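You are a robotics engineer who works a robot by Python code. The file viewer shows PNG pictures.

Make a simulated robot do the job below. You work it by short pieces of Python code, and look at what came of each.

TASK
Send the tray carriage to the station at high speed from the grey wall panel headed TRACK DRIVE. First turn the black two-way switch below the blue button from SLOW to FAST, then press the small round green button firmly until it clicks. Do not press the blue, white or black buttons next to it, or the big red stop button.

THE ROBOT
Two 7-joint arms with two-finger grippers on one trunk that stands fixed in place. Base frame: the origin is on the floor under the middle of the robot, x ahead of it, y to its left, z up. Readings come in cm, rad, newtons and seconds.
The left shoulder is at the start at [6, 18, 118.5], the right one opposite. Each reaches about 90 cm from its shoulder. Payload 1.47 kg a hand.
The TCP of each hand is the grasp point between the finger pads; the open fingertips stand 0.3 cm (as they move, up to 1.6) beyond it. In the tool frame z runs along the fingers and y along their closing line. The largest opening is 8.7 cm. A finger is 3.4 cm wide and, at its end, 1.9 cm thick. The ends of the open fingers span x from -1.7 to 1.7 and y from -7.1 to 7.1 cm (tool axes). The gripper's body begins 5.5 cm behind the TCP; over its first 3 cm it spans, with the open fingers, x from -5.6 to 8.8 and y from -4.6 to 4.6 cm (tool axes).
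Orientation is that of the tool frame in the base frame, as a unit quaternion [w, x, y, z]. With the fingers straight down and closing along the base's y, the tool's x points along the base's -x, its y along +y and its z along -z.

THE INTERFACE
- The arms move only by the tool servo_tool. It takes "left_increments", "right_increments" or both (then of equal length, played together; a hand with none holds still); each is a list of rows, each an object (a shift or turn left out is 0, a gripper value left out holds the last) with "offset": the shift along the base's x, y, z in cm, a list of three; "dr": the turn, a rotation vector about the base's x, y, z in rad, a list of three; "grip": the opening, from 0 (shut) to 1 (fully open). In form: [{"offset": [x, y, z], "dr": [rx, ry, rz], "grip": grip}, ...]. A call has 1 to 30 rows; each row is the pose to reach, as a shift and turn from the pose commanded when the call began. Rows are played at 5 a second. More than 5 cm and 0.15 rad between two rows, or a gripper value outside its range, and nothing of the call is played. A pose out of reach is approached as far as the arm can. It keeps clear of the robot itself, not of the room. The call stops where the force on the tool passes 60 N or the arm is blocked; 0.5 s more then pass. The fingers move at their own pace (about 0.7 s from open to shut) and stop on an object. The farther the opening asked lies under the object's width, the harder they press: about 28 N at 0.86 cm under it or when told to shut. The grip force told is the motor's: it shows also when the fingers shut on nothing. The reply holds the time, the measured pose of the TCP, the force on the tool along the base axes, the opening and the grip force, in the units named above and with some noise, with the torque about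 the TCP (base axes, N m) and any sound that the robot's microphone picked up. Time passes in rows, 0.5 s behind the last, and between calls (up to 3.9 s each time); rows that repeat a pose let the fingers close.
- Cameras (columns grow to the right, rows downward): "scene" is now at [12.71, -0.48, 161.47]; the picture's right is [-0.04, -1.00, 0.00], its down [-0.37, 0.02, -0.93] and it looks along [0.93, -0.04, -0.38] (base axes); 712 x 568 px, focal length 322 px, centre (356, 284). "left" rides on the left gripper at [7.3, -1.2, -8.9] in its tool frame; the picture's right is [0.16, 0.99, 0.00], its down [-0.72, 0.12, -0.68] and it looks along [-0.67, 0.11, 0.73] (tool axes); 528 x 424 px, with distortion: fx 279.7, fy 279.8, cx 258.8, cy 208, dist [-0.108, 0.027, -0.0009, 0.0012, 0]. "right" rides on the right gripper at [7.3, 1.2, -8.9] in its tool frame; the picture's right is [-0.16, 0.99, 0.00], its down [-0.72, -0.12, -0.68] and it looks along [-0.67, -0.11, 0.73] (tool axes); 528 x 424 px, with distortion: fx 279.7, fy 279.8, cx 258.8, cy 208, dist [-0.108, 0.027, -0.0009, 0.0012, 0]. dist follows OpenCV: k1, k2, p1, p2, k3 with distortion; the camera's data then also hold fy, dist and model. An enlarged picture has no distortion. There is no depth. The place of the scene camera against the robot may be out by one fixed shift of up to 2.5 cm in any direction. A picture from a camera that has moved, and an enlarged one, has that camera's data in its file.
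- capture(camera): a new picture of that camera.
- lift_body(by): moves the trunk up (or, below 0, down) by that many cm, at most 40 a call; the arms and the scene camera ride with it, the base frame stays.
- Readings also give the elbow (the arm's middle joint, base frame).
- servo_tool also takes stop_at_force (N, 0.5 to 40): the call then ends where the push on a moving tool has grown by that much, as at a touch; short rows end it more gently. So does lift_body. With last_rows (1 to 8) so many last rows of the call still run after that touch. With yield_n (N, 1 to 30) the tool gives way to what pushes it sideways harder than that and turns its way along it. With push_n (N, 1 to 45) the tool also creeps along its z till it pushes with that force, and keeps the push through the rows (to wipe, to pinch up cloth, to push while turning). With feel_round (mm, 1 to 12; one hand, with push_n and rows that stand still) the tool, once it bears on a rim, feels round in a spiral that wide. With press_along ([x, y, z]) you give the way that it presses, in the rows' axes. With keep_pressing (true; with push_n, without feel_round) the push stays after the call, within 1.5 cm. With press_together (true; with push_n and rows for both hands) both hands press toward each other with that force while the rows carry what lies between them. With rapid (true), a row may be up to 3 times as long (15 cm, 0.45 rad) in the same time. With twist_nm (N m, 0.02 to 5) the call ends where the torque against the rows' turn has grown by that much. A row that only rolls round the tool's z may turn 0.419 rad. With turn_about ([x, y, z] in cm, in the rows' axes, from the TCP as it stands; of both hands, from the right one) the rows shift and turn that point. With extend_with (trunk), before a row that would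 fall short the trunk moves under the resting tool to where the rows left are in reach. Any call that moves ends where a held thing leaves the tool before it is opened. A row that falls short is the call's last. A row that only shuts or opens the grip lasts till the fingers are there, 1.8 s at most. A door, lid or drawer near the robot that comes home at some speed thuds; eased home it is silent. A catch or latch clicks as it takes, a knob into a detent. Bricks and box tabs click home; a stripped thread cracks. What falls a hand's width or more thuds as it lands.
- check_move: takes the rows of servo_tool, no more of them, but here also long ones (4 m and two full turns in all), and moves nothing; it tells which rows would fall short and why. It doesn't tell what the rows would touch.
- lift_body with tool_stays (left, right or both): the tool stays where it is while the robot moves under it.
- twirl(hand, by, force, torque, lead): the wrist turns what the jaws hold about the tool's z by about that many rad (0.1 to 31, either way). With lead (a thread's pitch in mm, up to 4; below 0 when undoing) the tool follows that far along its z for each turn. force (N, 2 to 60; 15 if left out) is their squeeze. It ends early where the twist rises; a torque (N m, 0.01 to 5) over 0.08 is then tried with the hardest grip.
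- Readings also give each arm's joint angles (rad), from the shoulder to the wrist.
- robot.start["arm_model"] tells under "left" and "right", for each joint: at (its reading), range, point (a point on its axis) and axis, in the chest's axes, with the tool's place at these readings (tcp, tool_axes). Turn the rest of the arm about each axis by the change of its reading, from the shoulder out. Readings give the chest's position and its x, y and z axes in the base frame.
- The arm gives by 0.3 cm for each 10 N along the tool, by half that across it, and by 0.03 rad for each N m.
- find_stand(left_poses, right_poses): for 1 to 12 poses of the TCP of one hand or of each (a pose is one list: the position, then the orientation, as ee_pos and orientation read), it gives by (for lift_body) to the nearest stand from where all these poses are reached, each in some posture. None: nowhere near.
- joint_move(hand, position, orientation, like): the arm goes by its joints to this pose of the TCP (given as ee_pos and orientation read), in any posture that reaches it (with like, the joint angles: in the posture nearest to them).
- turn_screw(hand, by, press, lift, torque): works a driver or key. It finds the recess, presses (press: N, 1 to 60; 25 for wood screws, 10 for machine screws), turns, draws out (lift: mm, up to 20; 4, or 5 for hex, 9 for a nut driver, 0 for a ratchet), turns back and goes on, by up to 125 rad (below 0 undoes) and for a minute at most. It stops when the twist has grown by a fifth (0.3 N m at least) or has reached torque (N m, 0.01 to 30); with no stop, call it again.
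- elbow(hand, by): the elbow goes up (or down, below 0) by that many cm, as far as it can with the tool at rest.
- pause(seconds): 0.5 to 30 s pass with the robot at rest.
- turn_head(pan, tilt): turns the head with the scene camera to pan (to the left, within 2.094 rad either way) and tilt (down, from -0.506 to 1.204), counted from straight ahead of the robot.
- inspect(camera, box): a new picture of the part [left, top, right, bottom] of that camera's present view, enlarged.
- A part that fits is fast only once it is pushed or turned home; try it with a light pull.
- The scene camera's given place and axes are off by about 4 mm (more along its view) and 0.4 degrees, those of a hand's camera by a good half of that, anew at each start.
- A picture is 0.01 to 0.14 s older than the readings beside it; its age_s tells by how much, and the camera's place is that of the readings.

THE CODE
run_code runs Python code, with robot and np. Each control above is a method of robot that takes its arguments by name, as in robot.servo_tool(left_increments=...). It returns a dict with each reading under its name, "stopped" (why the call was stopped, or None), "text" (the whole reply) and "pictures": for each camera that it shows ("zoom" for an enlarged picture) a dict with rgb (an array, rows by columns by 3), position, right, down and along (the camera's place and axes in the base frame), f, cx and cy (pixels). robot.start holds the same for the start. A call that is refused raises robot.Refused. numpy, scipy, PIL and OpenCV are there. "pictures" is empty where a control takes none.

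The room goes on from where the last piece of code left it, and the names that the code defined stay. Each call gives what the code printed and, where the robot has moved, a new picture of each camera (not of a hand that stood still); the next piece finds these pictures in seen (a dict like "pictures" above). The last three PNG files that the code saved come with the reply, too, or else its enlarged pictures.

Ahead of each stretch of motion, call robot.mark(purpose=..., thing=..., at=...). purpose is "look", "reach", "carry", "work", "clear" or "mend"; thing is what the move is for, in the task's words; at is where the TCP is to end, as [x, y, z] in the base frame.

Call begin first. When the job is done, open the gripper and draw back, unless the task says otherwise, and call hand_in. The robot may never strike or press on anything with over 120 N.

Request:
begin()

```text
The code runs in /workdir/runs/start0.
t: 0.0
left_ee_pos: [41.26, 21.5, 147.67]
left_orientation: [0.0, 0.001, 1.0, 0.0]
left_wrist_force: [0.1, -1.0, -0.4]
left_wrist_torque: [0.01, 0.0, 0.04]
left_grip_width: 8.68
left_finger_force: 0.1
left_joint angles: [-0.29, 0.049, 0.077, 1.318, -0.347, 1.887, 0.278]
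left_elbow: [11.25, 28.63, 152.87]
right_ee_pos: [36.57, -14.48, 143.1]
right_orientation: [-0.001, 0.0, 1.0, 0.0]
right_wrist_force: [0.7, 1.0, 0.0]
right_wrist_torque: [-0.01, 0.05, 0.01]
right_grip_width: 8.68
right_finger_force: 0.0
right_joint angles: [-0.326, -0.049, 0.202, 1.627, -0.295, 1.737, 0.504]
right_elbow: [7.39, -29.31, 153.36]
trunk travel left (down, up): [-18.4, 4.6]
chest position: [2.97, 0.01, 118.46]
chest axes: [[1.0, 0.0004, 0.0], [-0.0004, 1.0, 0.0], [0.0, 0.0, 1.0]]
head pan, tilt: [-0.04, 0.384]
at 0 s; pictures: scene, right, left
```

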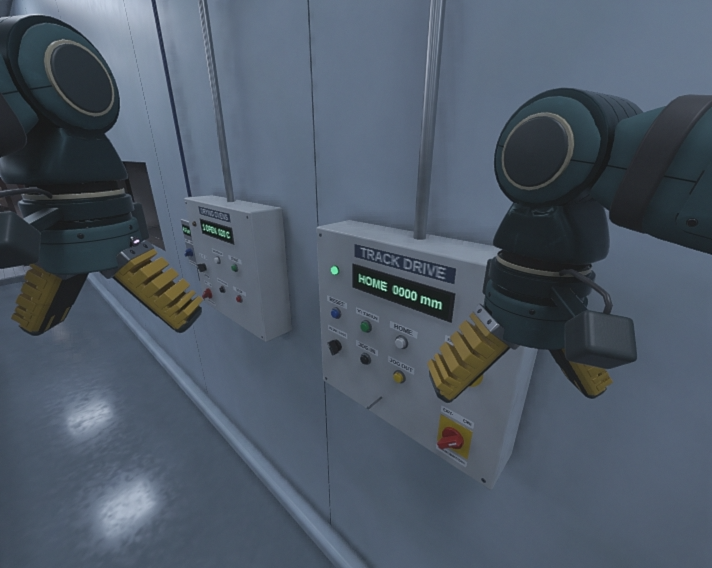

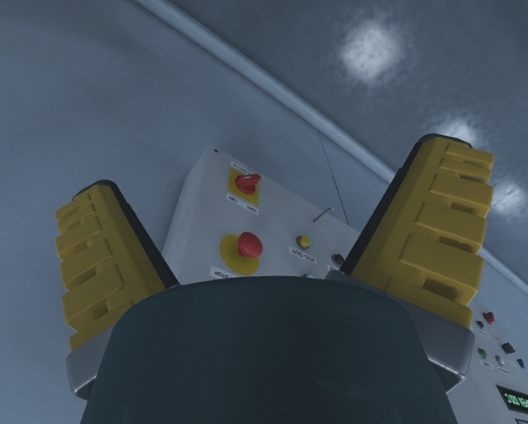

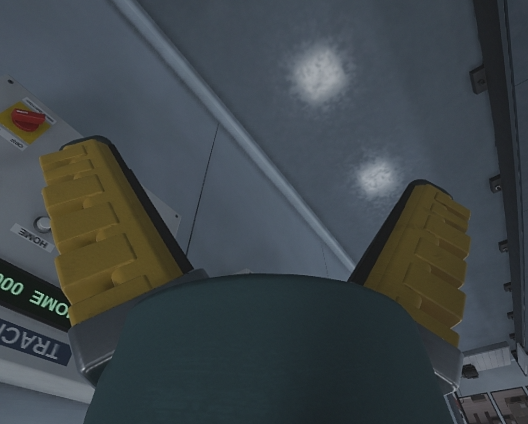

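```python
import json
S=robot.start
for k,v in S.items():
    if k not in('pictures','text'): print(k,v)
for c,p in S['pictures'].items():
    print(c,{k:(v if k!='rgb' else v.shape) for k,v in p.items()})
z1=robot.inspect(camera='scene',box=[310,210,550,500])
z2=robot.inspect(camera='scene',box=[318,285,428,395])
for z in(z1,z2):
    print(z['text']); print({k:(v if k!='rgb' else v.shape) for k,v in z['pictures']['zoom'].items()})
```

```text
stopped None
t 0.0
left_ee_pos [41.26, 21.5, 147.67]
left_orientation [0.0, 0.001, 1.0, 0.0]
left_wrist_force [0.1, -1.0, -0.4]
left_wrist_torque [0.01, 0.0, 0.04]
left_grip_width 8.68
left_finger_force 0.1
left_joint angles [-0.29, 0.049, 0.077, 1.318, -0.347, 1.887, 0.278]
left_elbow [11.25, 28.63, 152.87]
right_ee_pos [36.57, -14.48, 143.1]
right_orientation [-0.001, 0.0, 1.0, 0.0]
right_wrist_force [0.7, 1.0, 0.0]
right_wrist_torque [-0.01, 0.05, 0.01]
right_grip_width 8.68
right_finger_force 0.0
right_joint angles [-0.326, -0.049, 0.202, 1.627, -0.295, 1.737, 0.504]
right_elbow [7.39, -29.31, 153.36]
trunk travel left (down, up) [-18.4, 4.6]
chest position [2.97, 0.01, 118.46]
chest axes [[1.0, 0.0004, 0.0], [-0.0004, 1.0, 0.0], [0.0, 0.0, 1.0]]
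head pan, tilt [-0.04, 0.384]
arm_model {'left': {'at': [-0.2892, 0.04939, 0.07749, 1.31737, -0.34767, 1.88635, 0.27698], 'range': [[-2.25147, 2.25147], [-1.46608, 2.05949], [-2.56563, 2.56563], [0.03491, 2.56563], [-2.86234, 2.86234], [-2.00713, 2.00713], [-3.00197, 3.00197]], 'point': [[3.0, 12.29, -15.56], [3.0, 17.97, 0.0], [3.52, 21.56, 10.3], [8.22, 28.63, 34.62], [17.35, 27.36, 41.31], [38.25, 21.43, 48.4], [38.25, 21.43, 41.4]], 'axis': [[0.0, 0.3429, 0.9394], [0.2852, 0.9004, -0.3287], [-0.0474, -0.3292, -0.9431], [0.3585, 0.8756, -0.3237], [-0.9145, 0.2596, -0.3104], [0.273, 0.962, 0.0002], [-0.0002, -0.0001, 1.0]], 'slides': [False, False, False, False, False, False, False], 'tcp': [38.25, 21.44, 29.16], 'tool_axes': [[-1.0, -0.0004, -0.0002], [-0.0004, 1.0, 0.0001], [0.0002, 0.0001, -1.0]]}, 'right': {'at': [-0.32603, -0.04887, 0.20316, 1.62752, -0.29479, 1.73625, 0.5044], 'range': [[-2.25147, 2.25147], [-1.46608, 2.05949], [-2.56563, 2.56563], [0.03491, 2.56563], [-2.86234, 2.86234], [-2.00713, 2.00713], [-3.00197, 3.00197]], 'point': [[3.0, -12.29, -15.56], [3.0, -17.97, 0.0], [2.49, -21.87, 10.19], [4.55, -29.26, 34.78], [13.84, -25.37, 40.09], [33.57, -14.47, 43.85], [33.57, -14.47, 36.85]], 'axis': [[0.0, 0.3429, -0.9394], [-0.3203, 0.8899, 0.3248], [-0.0463, -0.3572, 0.9329], [-0.5046, 0.8143, 0.2868], [0.8634, 0.4769, 0.1647], [-0.4836, 0.8753, 0.0001], [-0.0001, 0.0001, -1.0]], 'slides': [False, False, False, False, False, False, False], 'tcp': [33.57, -14.47, 24.61], 'tool_axes': [[-1.0, -0.0004, 0.0001], [-0.0004, 1.0, 0.0001], [-0.0001, 0.0001, -1.0]]}}
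scene {'position': array([ 12.71,  -0.48, 161.47]), 'right': array([-0.0406, -0.9992,  0.    ]), 'down': array([-0.3748,  0.0152, -0.927 ]), 'along': array([ 0.9262, -0.0376, -0.3751]), 'f': 321.5, 'cx': 356.0, 'cy': 284.0, 'age_s': 0.022, 'rgb': (568, 712, 3)}
right {'position': array([ 29.25, -13.33, 151.96]), 'right': array([ 1.573e-01,  9.876e-01, -8.000e-04]), 'down': array([ 0.7251, -0.115 ,  0.679 ]), 'along': array([ 0.6705, -0.1074, -0.7341]), 'f': 279.7, 'cx': 258.8, 'cy': 208.0, 'fy': 279.8, 'dist': array([-0.108 ,  0.027 , -0.0009,  0.0012,  0.    ]), 'model': 'radial', 'age_s': 0.049, 'rgb': (424, 528, 3)}
left {'position': array([ 33.94,  20.32, 156.44]), 'right': array([-1.593e-01,  9.872e-01,  2.000e-04]), 'down': array([0.7241, 0.1167, 0.6798]), 'along': array([ 0.6711,  0.1084, -0.7334]), 'f': 279.7, 'cx': 258.8, 'cy': 208.0, 'fy': 279.8, 'dist': array([-0.108 ,  0.027 , -0.0009,  0.0012,  0.    ]), 'model': 'radial', 'age_s': 0.048, 'rgb': (424, 528, 3)}
1.96 times; it has an f, cx and cy of its own
{'position': array([ 12.71,  -0.48, 161.47]), 'right': array([-0.0406, -0.9992,  0.    ]), 'down': array([-0.3748,  0.0152, -0.927 ]), 'along': array([ 0.9262, -0.0376, -0.3751]), 'f': 629.8, 'cx': 211.1, 'cy': 144.9, 'age_s': 0.022, 'rgb': (568, 712, 3)}
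5.16 times; it has an f, cx and cy of its own
{'position': array([ 12.71,  -0.48, 161.47]), 'right': array([-0.0406, -0.9992,  0.    ]), 'down': array([-0.3748,  0.0152, -0.927 ]), 'along': array([ 0.9262, -0.0376, -0.3751]), 'f': 1660.3, 'cx': 268.2, 'cy': -5.2, 'age_s': 0.022, 'rgb': (568, 712, 3)}
at 0 s; pictures: 002_zoom.png, 003_zoom.png
```

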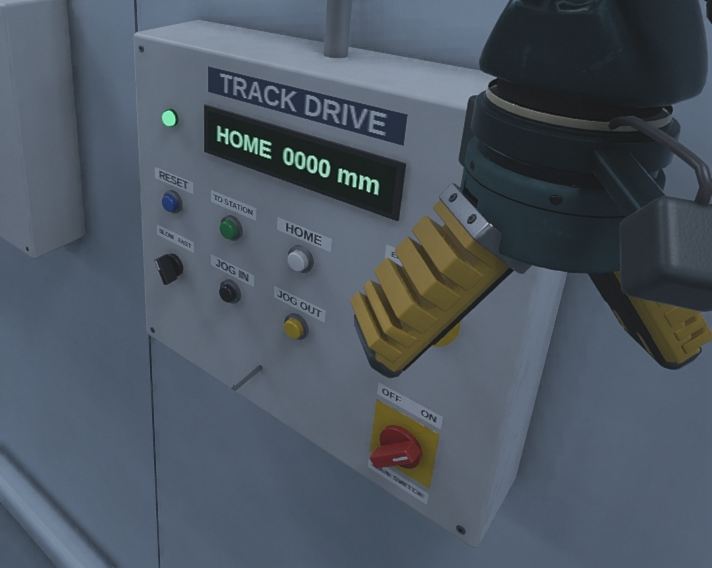

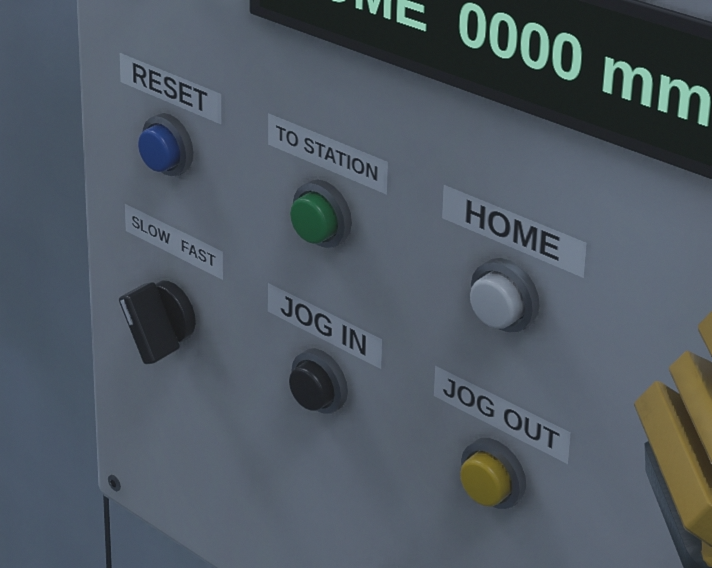

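```python
from PIL import Image
z3=robot.inspect(camera='right',box=[195,135,375,290])
z4=robot.inspect(camera='left',box=[0,60,200,260])
z5=robot.inspect(camera='scene',box=[410,385,520,495])
for z in(z3,z4,z5):
    print(z['text']); print({k:(v if k!='rgb' else v.shape) for k,v in z['pictures']['zoom'].items()})
```

```text
2.67 times; it has an f, cx and cy of its own
{'position': array([ 29.25, -13.33, 151.96]), 'right': array([ 1.573e-01,  9.876e-01, -8.000e-04]), 'down': array([ 0.7251, -0.115 ,  0.679 ]), 'along': array([ 0.6705, -0.1074, -0.7341]), 'f': 747.7, 'cx': 191.1, 'cy': 199.5, 'age_s': 0.049, 'rgb': (425, 528, 3)}
1.92 times; it has an f, cx and cy of its own
{'position': array([ 33.94,  20.32, 156.44]), 'right': array([-1.593e-01,  9.872e-01,  2.000e-04]), 'down': array([0.7241, 0.1167, 0.6798]), 'along': array([ 0.6711,  0.1084, -0.7334]), 'f': 537.3, 'cx': 583.6, 'cy': 314.9, 'age_s': 0.048, 'rgb': (425, 528, 3)}
5.16 times; it has an f, cx and cy of its own
{'position': array([ 12.71,  -0.48, 161.47]), 'right': array([-0.0406, -0.9992,  0.    ]), 'down': array([-0.3748,  0.0152, -0.927 ]), 'along': array([ 0.9262, -0.0376, -0.3751]), 'f': 1660.3, 'cx': -206.8, 'cy': -521.5, 'age_s': 0.022, 'rgb': (568, 712, 3)}
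at 0 s; pictures: 004_zoom.png, 005_zoom.png, 006_zoom.png
```

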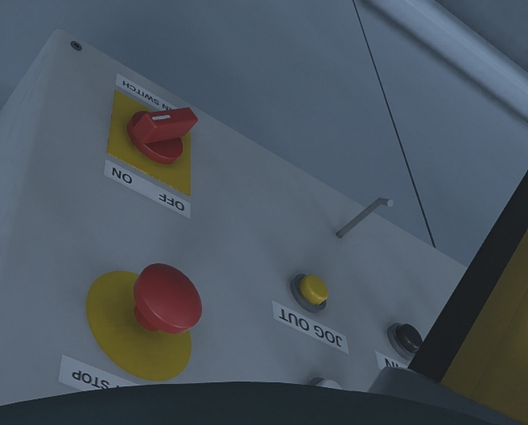

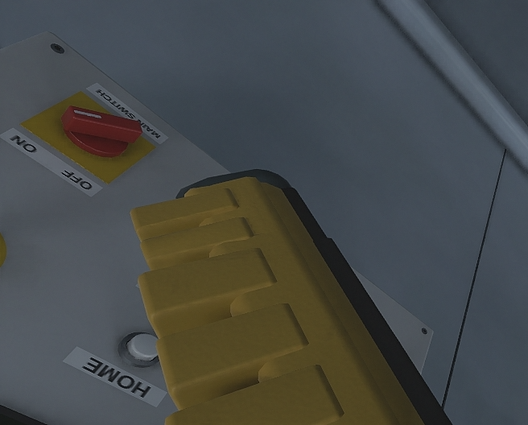

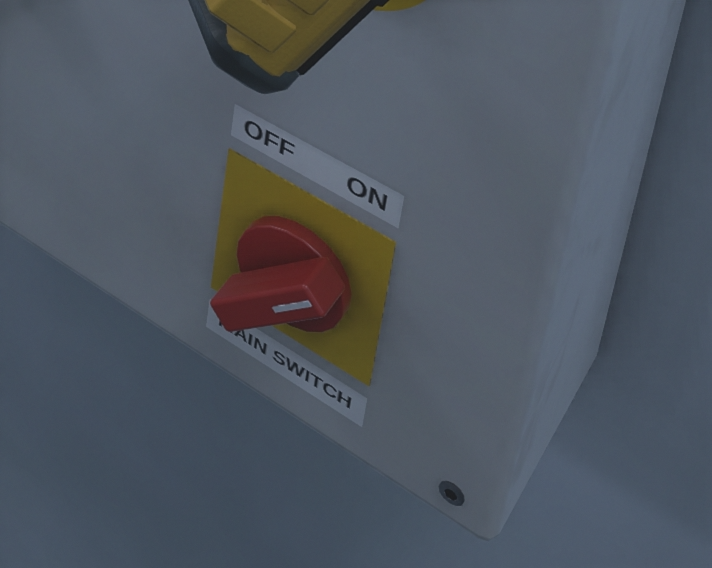

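```python
Z={i:z['pictures']['zoom'] for i,z in zip(range(1,6),(z1,z2,z3,z4,z5))}
import cv2
def ray(p,uv):
    u,v=uv
    if 'dist' in p and p.get('dist') is not None:
        K=np.array([[p['f'],0,p['cx']],[0,p['fy'],p['cy']],[0,0,1]])
        x,y=cv2.undistortPoints(np.array([[[u,v]]],float),K,np.array(p['dist']))[0,0]
    else: x,y=(u-p['cx'])/p['f'],(v-p['cy'])/p['f']
    d=np.array(p['along'])+x*np.array(p['right'])+y*np.array(p['down'])
    return np.array(p['position'],float),d/np.linalg.norm(d)
def tri(rs):
    A=np.zeros((3,3));b=np.zeros(3)
    for o,d in rs:
        M=np.eye(3)-np.outer(d,d);A+=M;b+=M@o
    P=np.linalg.solve(A,b)
    return P,[round(float(np.linalg.norm(np.cross(P-o,d))),2) for o,d in rs]
obs={'scrBR':[(5,(451.5,493)),(3,(76,45.5)),(4,(57,48.5))],
'scrBL':[(2,(114,483)),(4,(424,331))],
'jogout':[(2,(483,481)),(3,(315,288))],
'home':[(2,(493,302)),(4,(144,346))],
'mark':[(5,(292,307)),(3,(161,117)),(4,(87,113))],
'yTL':[(5,(229,151)),(3,(191,196)),(4,(107,185))],
'yTR':[(5,(396,240)),(3,(107,153)),(4,(21,123))],
'yBR':[(5,(371,385)),(3,(115,91)),(4,(81,91))],
'homeTR':[(2,(586,240)),(4,(63,361))],
'homeTL':[(2,(444,185)),(4,(158,407))],
'joTR':[(2,(571,432)),(3,(273,315))],
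'joTL':[(2,(435,366)),(3,(348,355))],
}
np.set_printoptions(precision=2,suppress=True)
for k,o in obs.items():
    rs=[ray(Z[i],uv) for i,uv in o]
    print(k,*tri(rs), tri(rs[1:]) if len(rs)==3 else '')
from scipy.optimize import least_squares
def res(s):
    r=[]
    for k,o in obs.items():
        rs=[ray(Z[i],uv) for i,uv in o]
        rs[0]=(rs[0][0]+s,rs[0][1])
        P,_=tri(rs)
        for o_,d in rs: r+=list(np.cross(P-o_,d))
    return r
sol=least_squares(res,np.zeros(3));print(sol.x,np.std(sol.fun))
sh=sol.x
P={}
for k,o in obs.items():
    rs=[ray(Z[i],uv) for i,uv in o]; rs[0]=(rs[0][0]+sh,rs[0][1])
    P[k],e=tri(rs);print(k,P[k],e)
```

```text
scrBR [ 58.4  -27.99  99.69] [0.97, 0.79, 0.35] (array([ 58.12, -27.03, 101.16]), [0.01, 0.01])
scrBL [95.46  5.35 96.61] [0.44, 0.44] 
jogout [ 67.78 -11.3  118.66] [0.85, 0.85] 
home [ 74.23 -12.85 122.6 ] [0.55, 0.55] 
mark [ 60.48 -21.25 107.74] [1.06, 0.84, 0.31] (array([ 60.26, -20.47, 108.91]), [0.06, 0.06])
yTL [ 65.82 -19.93 110.71] [1.22, 0.87, 0.47] (array([ 65.56, -19.15, 111.86]), [0.02, 0.02])
yTR [ 61.03 -25.19 110.37] [1.03, 0.88, 0.21] (array([ 60.75, -24.29, 111.51]), [0.14, 0.14])
yBR [ 61.11 -25.26 102.57] [1.06, 0.89, 0.27] (array([ 60.8 , -24.32, 103.96]), [0.1, 0.1])
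homeTR [ 72.54 -16.23 126.51] [0.47, 0.47] 
homeTL [ 78.13 -11.09 126.23] [0.52, 0.52] 
joTR [ 65.51 -14.18 122.51] [0.73, 0.73] 
joTL [ 70.25  -9.64 122.5 ] [0.82, 0.82] 
[1.15 1.14 0.95] 0.04212551281449546
scrBR [ 58.11 -26.97 101.22] [0.05, 0.04, 0.02]
scrBL [ 91.16   6.3  101.33] [0.01, 0.01]
jogout [ 72.16 -11.   116.02] [0.06, 0.06]
home [ 72.03 -10.96 125.08] [0.01, 0.01]
mark [ 60.25 -20.44 108.94] [0.03, 0.06, 0.07]
yTL [ 65.56 -19.19 111.76] [0.11, 0.05, 0.08]
yTR [ 60.75 -24.28 111.57] [0.08, 0.1, 0.18]
yBR [ 60.81 -24.34 103.94] [0.02, 0.1, 0.1]
homeTR [ 70.53 -14.21 128.71] [0.08, 0.08]
homeTL [ 75.7   -9.3  128.51] [0.04, 0.04]
joTR [ 70.26 -14.19 119.77] [0.06, 0.06]
joTL [ 75.46  -9.22 119.75] [0.1, 0.1]
at 0 s; pictures: none, as the robot has not moved
```

```python
pl=np.array([P[k] for k in('scrBR','scrBL','yTL','yTR','yBR','homeTR','homeTL','joTR','joTL')])
c=pl.mean(0); u,s,vt=np.linalg.svd((pl-c)[:,:2]); N=np.array([*vt[1],0]); 
if N[0]<0:N=-N
print('N in',N,np.degrees(np.arctan2(N[1],N[0])),(pl-c)@N)
UP=np.array([0,0,1.]); RT=np.cross(N,UP); print(RT)
def onpl(p,uv,h=0,shift=None):
    o,d=ray(p,uv)
    if shift is not None:o=o+shift
    t=((c-h*N-o)@N)/(d@N); return o+t*d
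def loc(X): return np.array([(X-c)@RT,X[2],-(X-c)@N])
for k in P: print(k,loc(P[k]))
z6=robot.inspect(camera='scene',box=[322,333,352,363]); Z[6]=z6['pictures']['zoom']
print({k:(v if k!='rgb' else v.shape) for k,v in Z[6].items()})
im=Image.fromarray(Z[2]['rgb']).crop((100,260,220,380)).resize((960,960),Image.BICUBIC)
im=im.point(lambda v:min(255,int(255*(v/130)**0.75)));im.save('knob.png')
im=Image.fromarray(Z[2]['rgb']).crop((260,155,380,275)).resize((960,960),Image.BICUBIC)
im=im.point(lambda v:min(255,int(255*(v/150)**0.9)));im.save('green.png')
for k,uv in dict(blue=(167,145),green=(323,213),white=(505,295),knob=(171,310),black=(319,380),yel=(494,473)).items():
    X=onpl(Z[2],uv,0.15,sh);print(k,X,loc(X))
```

```text
N in [ 0.71 -0.7  -0.  ] -44.76989667828682 [ 0.09  0.13 -0.1   0.07  0.15 -0.09  0.13 -0.29 -0.1 ]
[-0.7  -0.71  0.  ]
scrBR [ 16.71 101.22  -0.09]
scrBL [-30.18 101.33  -0.13]
jogout [ -4.53 116.02   1.19]
home [ -4.46 125.08   1.31]
mark [ 10.57 108.94   2.99]
yTL [  5.93 111.76   0.1 ]
yTR [ 12.94 111.57  -0.07]
yBR [ 12.94 103.94  -0.15]
homeTR [ -1.09 128.71   0.09]
homeTL [ -8.23 128.51  -0.13]
joTR [ -0.91 119.77   0.29]
joTL [ -8.11 119.75   0.1 ]
{'position': array([ 12.71,  -0.48, 161.47]), 'right': array([-0.04, -1.  ,  0.  ]), 'down': array([-0.37,  0.02, -0.93]), 'along': array([ 0.93, -0.04, -0.38]), 'f': 5144.6, 'cx': 660.0, 'cy': -740.0, 'age_s': 0.022, 'rgb': (568, 712, 3)}
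blue [ 87.19   2.69 124.8 ] [-24.83 124.8    0.15]
green [ 80.04  -4.52 124.86] [-14.68 124.86   0.15]
white [ 72.99 -11.64 124.78] [ -4.65 124.78   0.15]
knob [ 87.21   2.7  115.28] [-24.84 115.28   0.15]
black [ 80.12  -4.45 115.76] [-14.78 115.76   0.15]
yel [ 72.98 -11.64 115.71] [ -4.65 115.71   0.15]
at 0 s; pictures: knob.png, green.png
```

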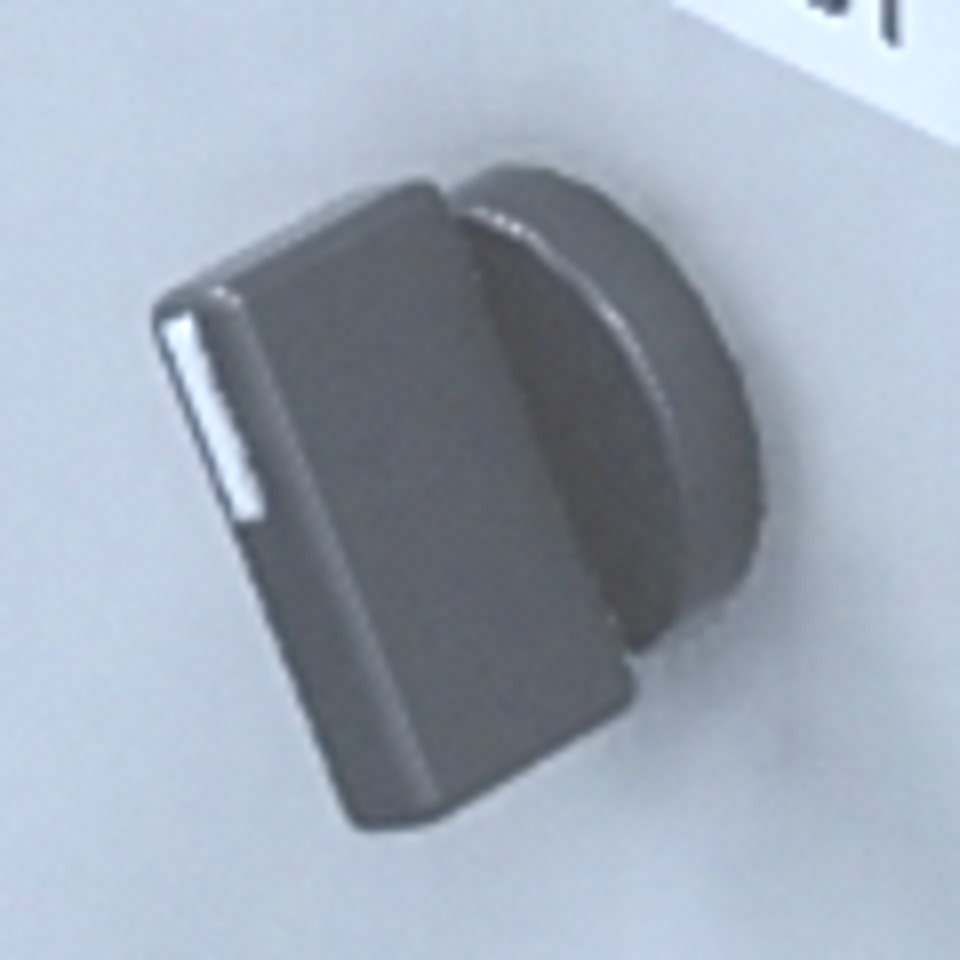

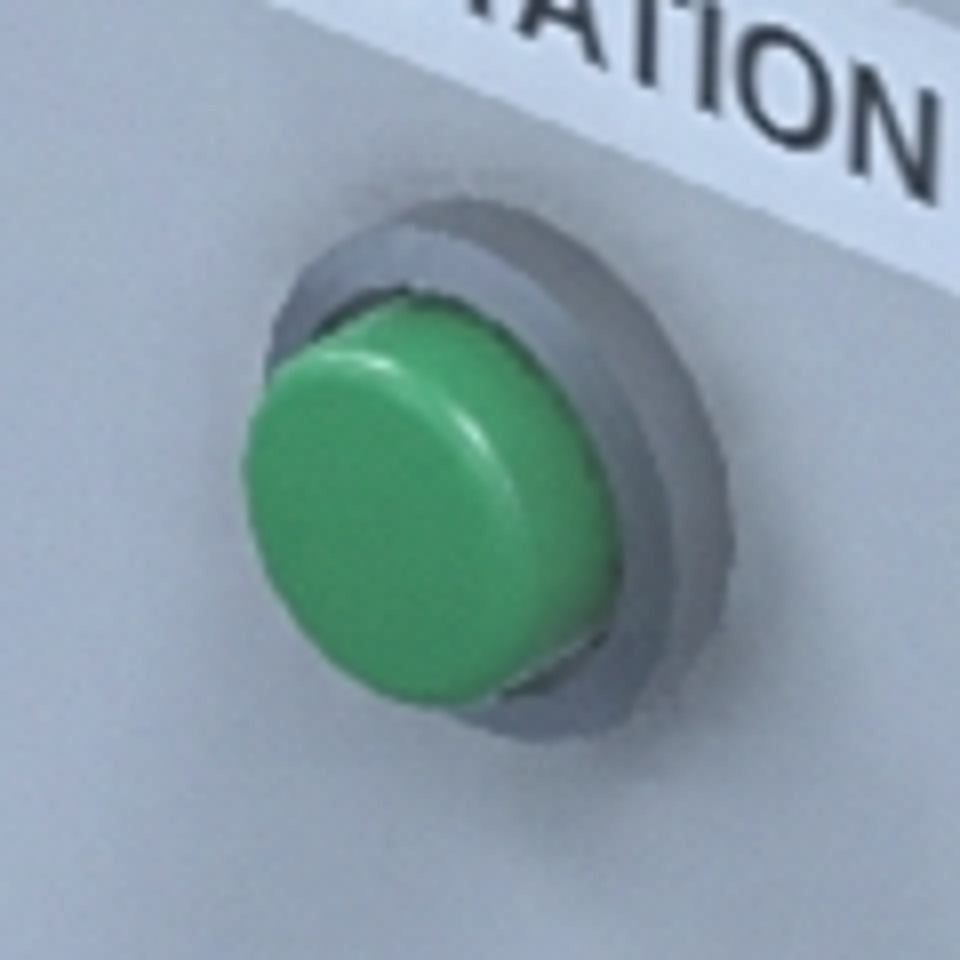

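```python
from scipy.spatial.transform import Rotation as R, Slerp
cz=lambda x,y,o=(100,260):(o[0]+x/8,o[1]+y/8)
for h in(2,2.4,2.8,3.2):
    a=loc(onpl(Z[2],cz(180,305),h,sh));b=loc(onpl(Z[2],cz(392,825),h,sh))
    print(h,a,b,(a+b)/2,np.linalg.norm(a-b),np.degrees(np.arctan2(*(a-b)[:2])))
for h in(0.9,1.1,1.3): print('green',h,loc(onpl(Z[2],cz(388,528,(260,155)),h,sh)))
# hook
for a,b in(((260,369),(340,234)),((235,387),(384,201))):
    r0=ray(Z[1],a);X,e=tri([(r0[0]+sh,r0[1]),ray(Z[3],b)]);print('hook',X,loc(X),e)
def W(a,z,h): X=c+a*RT-h*N; X[2]=z; return X
def Rt(roll):
    x=-UP; z=N; y=np.cross(z,x)
    return R.from_rotvec(N*roll)*R.from_matrix(np.array([x,y,z]).T)
def q(r): x=r.as_quat(); return [float(x[3]),*map(float,x[:3])]
def Rq(w): return R.from_quat([*w[1:],w[0]])
d=np.radians
poses=[(W(-24.84,115.74,10),Rt(d(-30))),(W(-24.84,115.74,2),Rt(d(-30))),(W(-24.84,115.74,2),Rt(d(35))),(W(-14.7,124.85,1.5),Rt(d(30))),(W(-14.7,124.85,1.5),Rt(0))]
print(robot.find_stand(left_poses=[[*map(float,p),*q(r)] for p,r in poses])['text'])
p0=np.array(S['left_ee_pos']);r0=Rq(S['left_orientation'])
rows=[{'offset':list(map(float,p-p0)),'dr':list(map(float,(r*r0.inv()).as_rotvec()))} for p,r in poses]
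print(rows)
print(robot.check_move(left_increments=rows))
```

```text
2 [-26.47 116.16   2.  ] [-24.63 113.07   2.  ] [-25.55 114.62   2.  ] 3.5938135943861282 -30.73820842287228
2.4 [-26.02 116.54   2.4 ] [-24.2  113.48   2.4 ] [-25.11 115.01   2.4 ] 3.5643486734341963 -30.738208422872145
2.8 [-25.57 116.92   2.8 ] [-23.76 113.88   2.8 ] [-24.67 115.4    2.8 ] 3.534883752482254 -30.738208422872177
3.2 [-25.12 117.3    3.2 ] [-23.33 114.28   3.2 ] [-24.23 115.79   3.2 ] 3.5054188315302937 -30.738208422872177
green 0.9 [-14.89 124.67   0.9 ]
green 1.1 [-14.72 124.82   1.1 ]
green 1.3 [-14.55 124.98   1.3 ]
hook [ 76.23  -7.98 106.89] [ -9.54 106.89   0.42] [0.11, 0.11]
hook [ 71.94  -4.52 108.02] [ -8.97 108.02   5.91] [0.02, 0.02]
by: 0.0
[{'offset': [38.95043571657127, -11.867913970563354, -31.929999999999993], 'dr': [-0.9571203755179472, -1.2499504144908606, -0.20079284972425349]}, {'offset': [44.62996255546137, -17.502004392834472, -31.929999999999993], 'dr': [-0.9571203755179472, -1.2499504144908606, -0.20079284972425349]}, {'offset': [44.62996255546137, -17.502004392834472, -31.929999999999993], 'dr': [-0.14462168913245743, -1.6724489544571124, -1.075168233891344]}, {'offset': [37.843723372663355, -25.052935312519608, -22.819999999999993], 'dr': [-0.21567641761481587, -1.6510843939066129, -1.0096773459639437]}, {'offset': [37.843723372663355, -25.052935312519608, -22.819999999999993], 'dr': [-0.6122510379165353, -1.4823293269811868, -0.6092851577263775]}]
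{'stopped': None, 'text': 'every row is in reach', 'every row is in reach': '', 'pictures': {}}
at 0 s; pictures: scene
```

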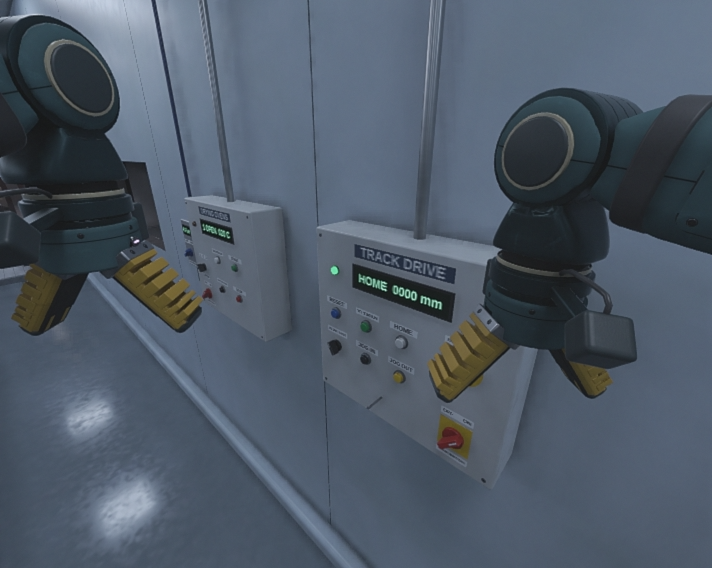

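```python
cur={'p':p0.copy(),'r':r0,'g':1.0}
def mkrows(path):
    return [{'offset':list(map(float,p-cur['p'])),'dr':list(map(float,(r*cur['r'].inv()).as_rotvec())),'grip':float(g)} for p,r,g in path]
def seg(a,b,n,ease=True):
    out=[]
    for i in range(1,n+1):
        t=i/n; s=t*t*(3-2*t) if ease else t
        out.append((a[0]+(b[0]-a[0])*s, R.from_rotvec((b[1]*a[1].inv()).as_rotvec()*s)*a[1], a[2]+(b[2]-a[2])*s))
    return out
def now(): return (cur['p'],cur['r'],cur['g'])
def go(path,**kw):
    r=robot.servo_tool(left_increments=mkrows(path),**kw)
    if r['stopped'] is None: cur['p'],cur['r'],cur['g']=path[-1]
    else: cur['p'],cur['r'],cur['g']=np.array(r['left_ee_pos']),Rq(r['left_orientation']),path[-1][2]
    print(r['text']); print('loc',loc(np.array(r['left_ee_pos'])),'rot err',(Rq(r['left_orientation'])*path[-1][1].inv()).as_rotvec())
    return r
pre=W(-24.83,115.3,8.0)
path=seg(now(),(pre,Rt(d(-30)),0.42),18)
ck=robot.check_move(left_increments=mkrows(path));print(ck['text'])
if ck['text'].startswith('every row'):
    robot.mark(purpose='reach',thing='black two-way switch',at=list(map(float,pre)))
    r=go(path)
```

```text
every row is in reach
t: 4.1
left_ee_pos: [81.72, 8.2, 115.43]
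left_orientation: [0.562, 0.091, 0.702, -0.429]
left_wrist_force: [0.7, 0.5, 1.0]
left_wrist_torque: [-0.04, 0.03, -0.02]
left_grip_width: 3.8
left_finger_force: 4.2
left_joint angles: [0.576, 1.316, 1.096, 1.192, 0.688, 0.267, -1.632]
left_elbow: [37.55, 35.8, 119.81]
right_ee_pos: [36.56, -14.5, 143.1]
right_orientation: [-0.001, 0.0, 1.0, 0.0]
right_wrist_force: [-0.6, -0.8, 0.0]
right_wrist_torque: [0.02, 0.03, 0.02]
right_grip_width: 8.68
right_finger_force: 0.1
right_joint angles: [-0.326, -0.049, 0.202, 1.627, -0.295, 1.737, 0.504]
right_elbow: [7.39, -29.31, 153.36]
left joints allow a turn about the tool's z of: [2.618, -4.887]
trunk travel left (down, up): [-18.4, 4.6]
chest position: [2.96, -0.0, 118.46]
chest axes: [[1.0, 0.0, 0.0001], [0.0, 1.0, 0.0001], [-0.0001, -0.0001, 1.0]]
head pan, tilt: [-0.04, 0.384]
loc [-24.89 115.43   7.92] rot err [0. 0. 0.]
at 4 s; pictures: scene, left
```

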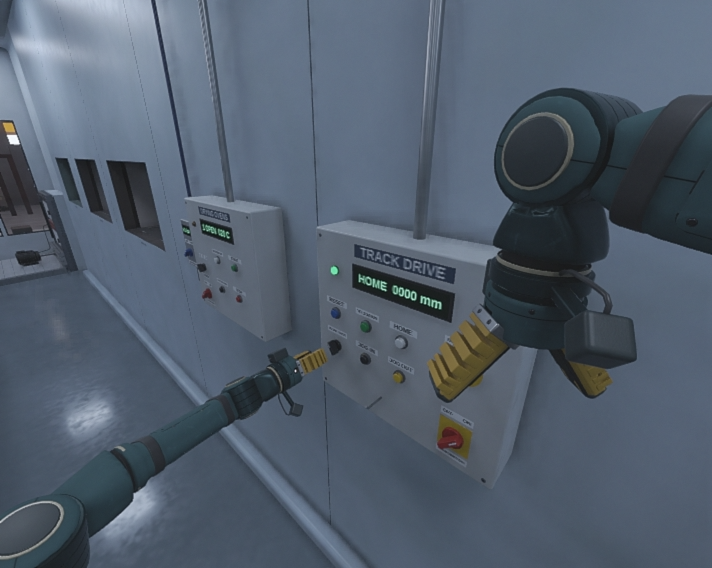

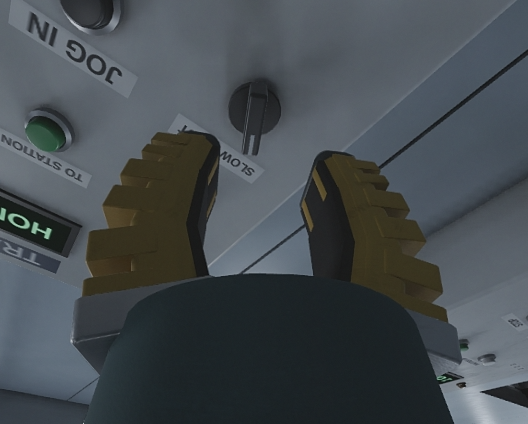

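```python
Z[7]=robot.inspect(camera='left',box=[200,70,310,165])['pictures']['zoom']
Z[8]=robot.inspect(camera='left',box=[5,95,95,170])['pictures']['zoom']
def proj(p,X,shift=0):
    v=X-(np.array(p['position'])+shift); z=v@p['along']
    return np.array([p['cx']+p['f']*(v@p['right'])/z,p['cy']+p['f']*(v@p['down'])/z])
for i,n in((7,'k2.png'),(8,'g2.png')):
    im=Image.fromarray(Z[i]['rgb']);print(im.size)
    im=im.resize((im.width*2,im.height*2),Image.BICUBIC).point(lambda v:min(255,int(255*(v/160)**0.8)));im.save(n)
print(proj(Z[7],W(-24.83,115.3,2.7))*2,proj(Z[7],W(-24.83,115.3,0))*2,proj(Z[8],W(-14.72,124.82,1.1))*2)
```

```text
(528, 425)
(528, 425)
[562.2  577.04] [561.64 397.09] [542.63 520.29]
at 4 s; pictures: k2.png, g2.png
```

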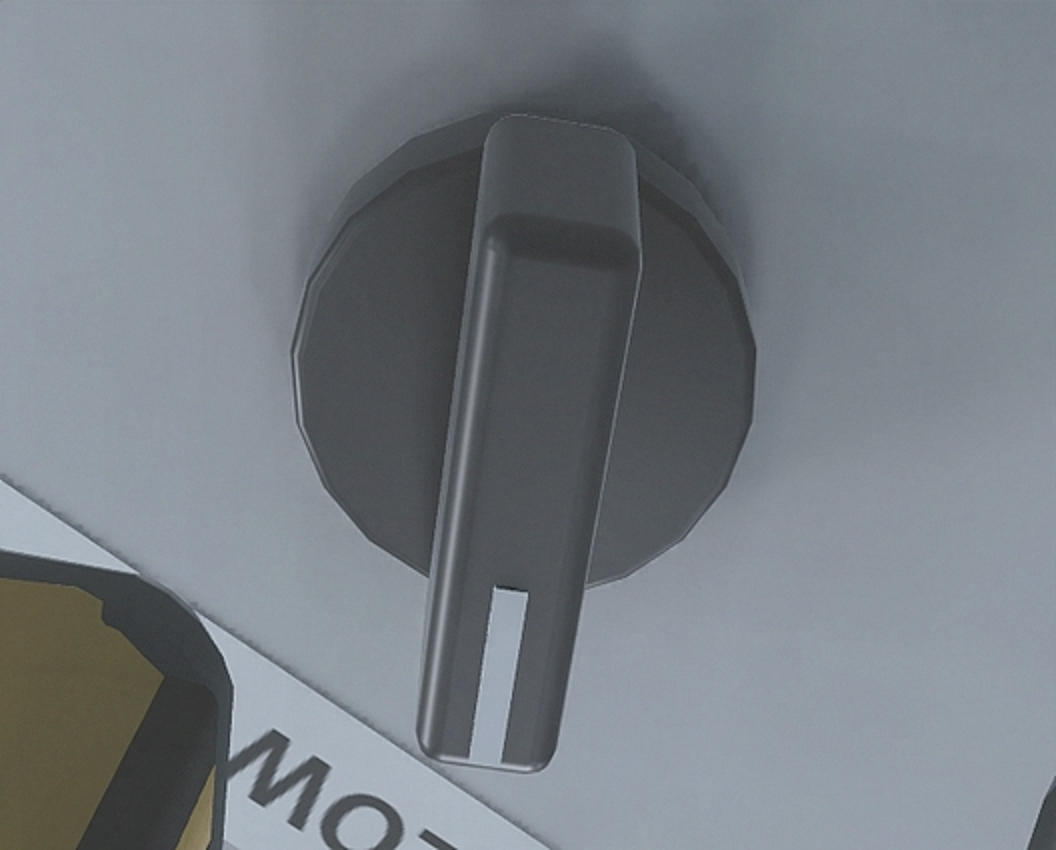

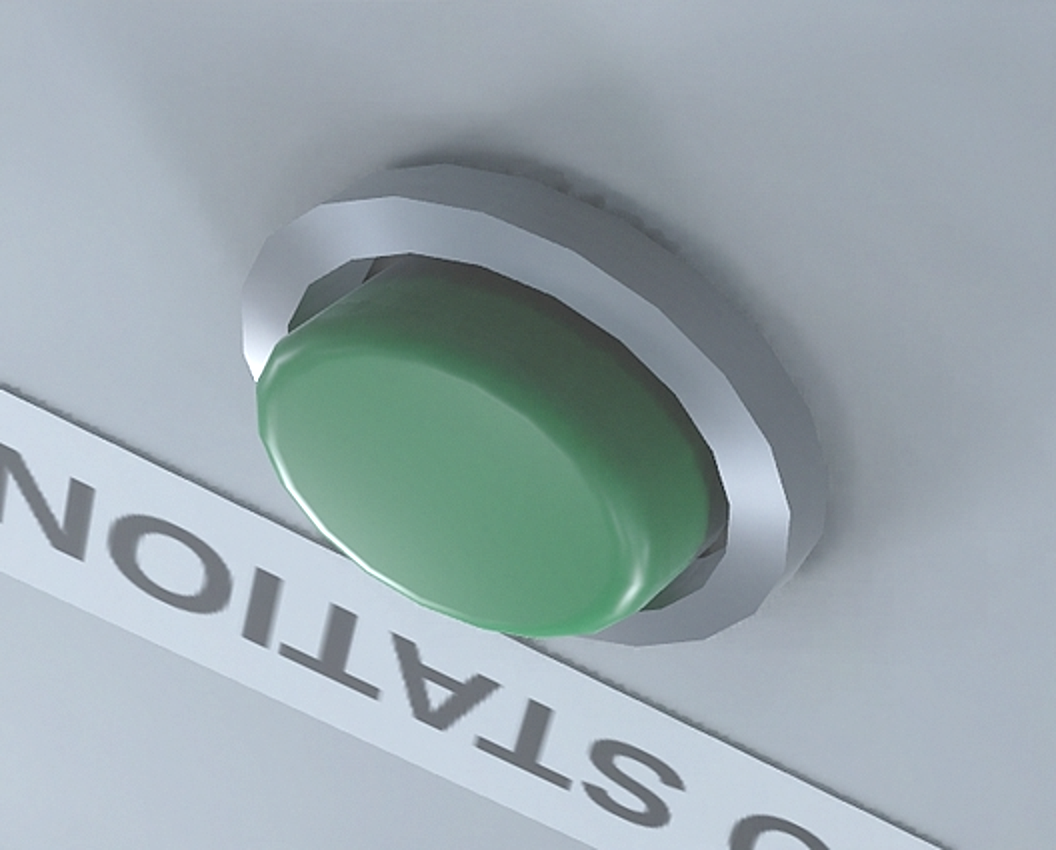

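```python
def t2(uv2,i,uv):
    a=ray(Z[2],uv2);b=ray(Z[i],(uv[0]/2,uv[1]/2))
    X,e=tri([(a[0]+sh,a[1]),b]); X=b[0]+b[1]*((X-b[0])@b[1]); return X,e
top,e1=t2(cz(182,308),7,(486,764));bot,e2=t2(cz(390,818),7,(563,245));gr,e3=t2(cz(388,528,(260,155)),8,(446,490))
disc,e4=t2(cz(540,435),7,(524,368))
print(loc(top),e1,loc(bot),e2,'mid',loc((top+bot)/2),np.linalg.norm(top-bot))
print('disc',loc(disc),e4)
print('green',loc(gr),e3)
for h in(2.3,2.5,2.7):
    a=loc(onpl(Z[7],(243,382),h));b=loc(onpl(Z[7],(281.5,122.5),h));print(h,(a+b)/2,np.degrees(np.arctan2(*(a-b)[:2])),np.linalg.norm(a-b), 'w',np.linalg.norm(onpl(Z[7],(220,245),h)-onpl(Z[7],(300,255),h)))
pts=[(292,352),(299,417),(327,484),(376,543),(429,577),(587,588),(626,577),(686,539),(730,485),(753,420),(755,350),(735,284),(693,222),(306,293),(343,235),(404,178)]
for h in(0.3,0.5,0.7):
    L=np.array([loc(onpl(Z[7],(x/2,y/2),h))[:2] for x,y in pts])
    f=least_squares(lambda v:np.linalg.norm(L-v[:2],axis=1)-v[2],[*L.mean(0),1.5]);print(h,f.x,np.std(f.fun))
Z[9]=robot.inspect(camera='scene',box=[270,310,380,410])['pictures']['zoom']
print(proj(Z[9],np.array(r['left_ee_pos']),sh))
```

```text
[-25.33 116.75   2.62] [0.16, 0.16] [-23.52 113.68   2.62] [0.2, 0.2] mid [-24.43 115.21   2.62] 3.572261086682317
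disc [-24.36 115.14   0.47] [0.18, 0.18]
green [-14.26 124.82   1.25] [0.16, 0.16]
2.3 [-24.52 115.34   2.3 ] -30.493789484074966 3.6533731720160065 w 1.0420442303146458
2.5 [-24.46 115.26   2.5 ] -30.49378948407506 3.603125551503045 w 1.0277122032872408
2.7 [-24.4  115.18   2.7 ] -30.49378948407503 3.5528779309900624 w 1.0133801762598194
0.3 [-24.5  115.31   1.64] 0.011565865783722295
0.5 [-24.45 115.24   1.62] 0.011426024999791902
0.7 [-24.4  115.17   1.6 ] 0.011286184215858615
[297.1  267.75]
at 4 s; pictures: 016_zoom.png
```

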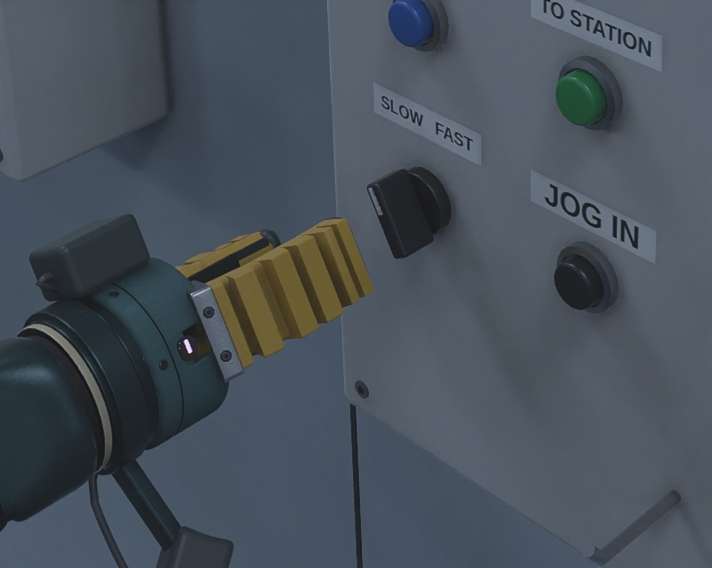

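```python
K=W(-24.43,115.15,2.68)
robot.mark(purpose='reach',thing='black two-way switch',at=list(map(float,K)))
rk=Rt(d(-30.3))
path=seg(now(),(K,rk,0.30),6)+[(K,rk,0.15),(K,rk,0.02),(K,rk,0.02)]
r=go(path)
Z[9]=robot.inspect(camera='scene',box=[280,305,390,400])['pictures']['zoom']
```

```text
t: 7.1
left_ee_pos: [84.93, 4.08, 115.24]
left_orientation: [0.559, 0.092, 0.702, -0.432]
left_wrist_force: [-4.2, -1.0, 1.4]
left_mean force: [-2.24, -0.91, 0.77]
left_wrist_torque: [-0.01, 0.0, -0.03]
left_grip_width: 0.51
left_finger_force: 21.8
left_joint angles: [0.403, 1.363, 1.012, 0.97, 0.672, 0.325, -1.55]
left_elbow: [40.52, 30.32, 119.91]
right_ee_pos: [36.36, -14.47, 143.13]
right_orientation: [-0.001, 0.0, 1.0, 0.0]
right_wrist_force: [-1.0, 0.1, 0.5]
right_mean force: [0.05, -0.25, -0.13]
right_wrist_torque: [0.01, 0.0, 0.0]
right_grip_width: 8.68
right_finger_force: 0.2
right_joint angles: [-0.326, -0.049, 0.202, 1.627, -0.295, 1.737, 0.504]
right_elbow: [7.39, -29.31, 153.36]
left joints allow a turn about the tool's z of: [2.443, -4.887]
trunk travel left (down, up): [-18.4, 4.6]
chest position: [2.89, -0.03, 118.46]
chest axes: [[1.0, 0.0, 0.0006], [0.0, 1.0, 0.0], [-0.0006, 0.0, 1.0]]
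head pan, tilt: [-0.04, 0.384]
loc [-24.22 115.24   2.74] rot err [ 0.    0.   -0.01]
at 7 s; pictures: scene, left, 018_zoom.png
```

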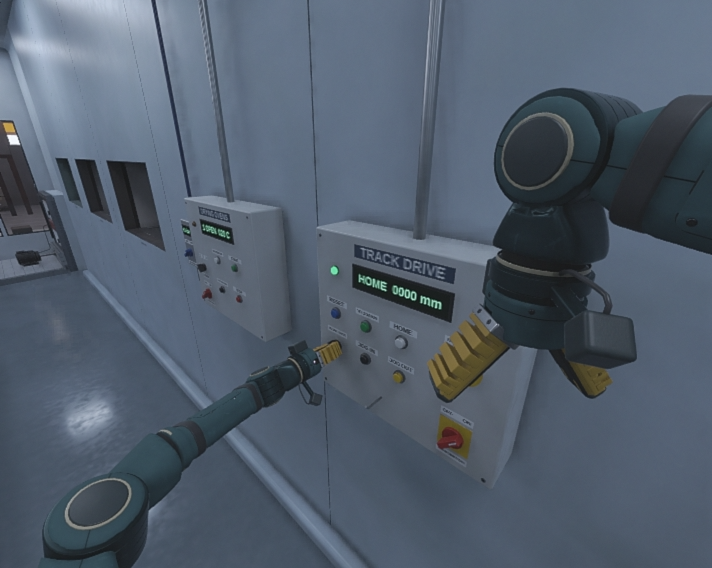

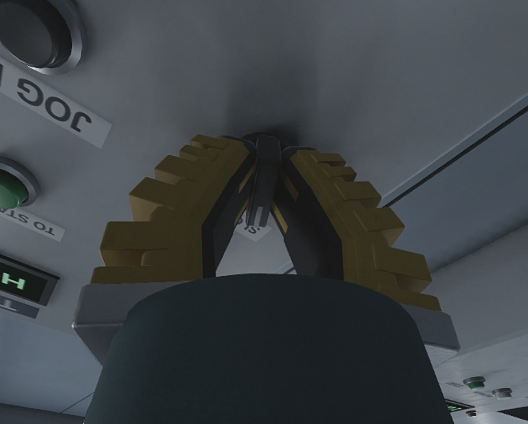

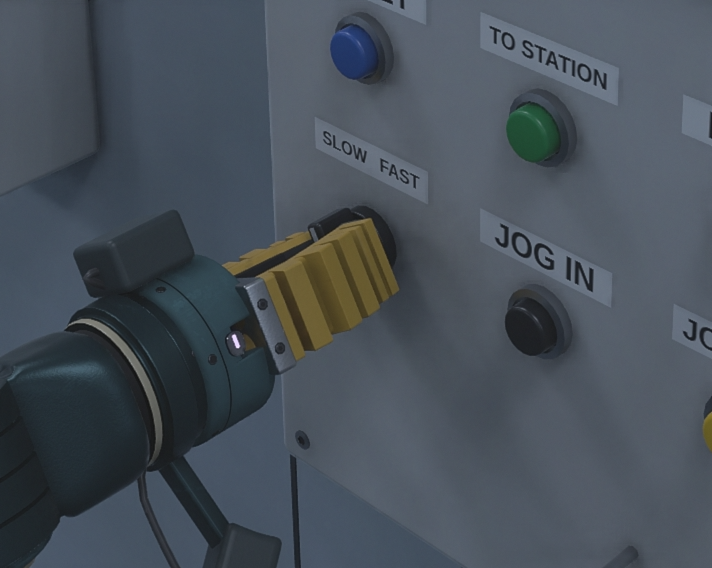

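```python
robot.mark(purpose='work',thing='black two-way switch',at=list(map(float,K)))
rf=Rt(d(31))
path=seg(now(),(K,rf,0.02),10,ease=False)
r=go(path,twist_nm=0.8)
Z[9]=robot.inspect(camera='scene',box=[280,305,390,400])['pictures']['zoom']
Z[10]=robot.inspect(camera='left',box=[190,110,340,250])['pictures']['zoom']
```

```text
t: 9.4
left_ee_pos: [85.05, 4.22, 115.27]
left_orientation: [0.702, 0.432, 0.559, -0.085]
left_wrist_force: [0.1, 1.3, 2.8]
left_wrist_torque: [-0.22, 0.14, -0.04]
left_grip_width: 0.44
left_finger_force: 22.2
left_joint angles: [0.443, 1.445, 1.197, 0.965, 0.232, 0.281, -2.339]
left_elbow: [40.36, 30.74, 117.65]
right_ee_pos: [36.41, -14.44, 143.12]
right_orientation: [-0.001, 0.0, 1.0, 0.0]
right_wrist_force: [-0.5, 0.7, 0.3]
right_wrist_torque: [0.01, 0.0, 0.04]
right_grip_width: 8.68
right_finger_force: 0.0
right_joint angles: [-0.326, -0.049, 0.202, 1.627, -0.295, 1.737, 0.504]
right_elbow: [7.39, -29.31, 153.36]
left joints allow a turn about the tool's z of: [1.396, -5.934]
trunk travel left (down, up): [-18.4, 4.6]
chest position: [2.93, -0.01, 118.46]
chest axes: [[1.0, 0.0, 0.0002], [0.0, 1.0, -0.0002], [-0.0002, 0.0002, 1.0]]
head pan, tilt: [-0.04, 0.384]
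heard: click
loc [-24.41 115.27   2.75] rot err [-0.  0.  0.]
at 9 s; pictures: scene, left, 021_zoom.png, 022_zoom.png
```

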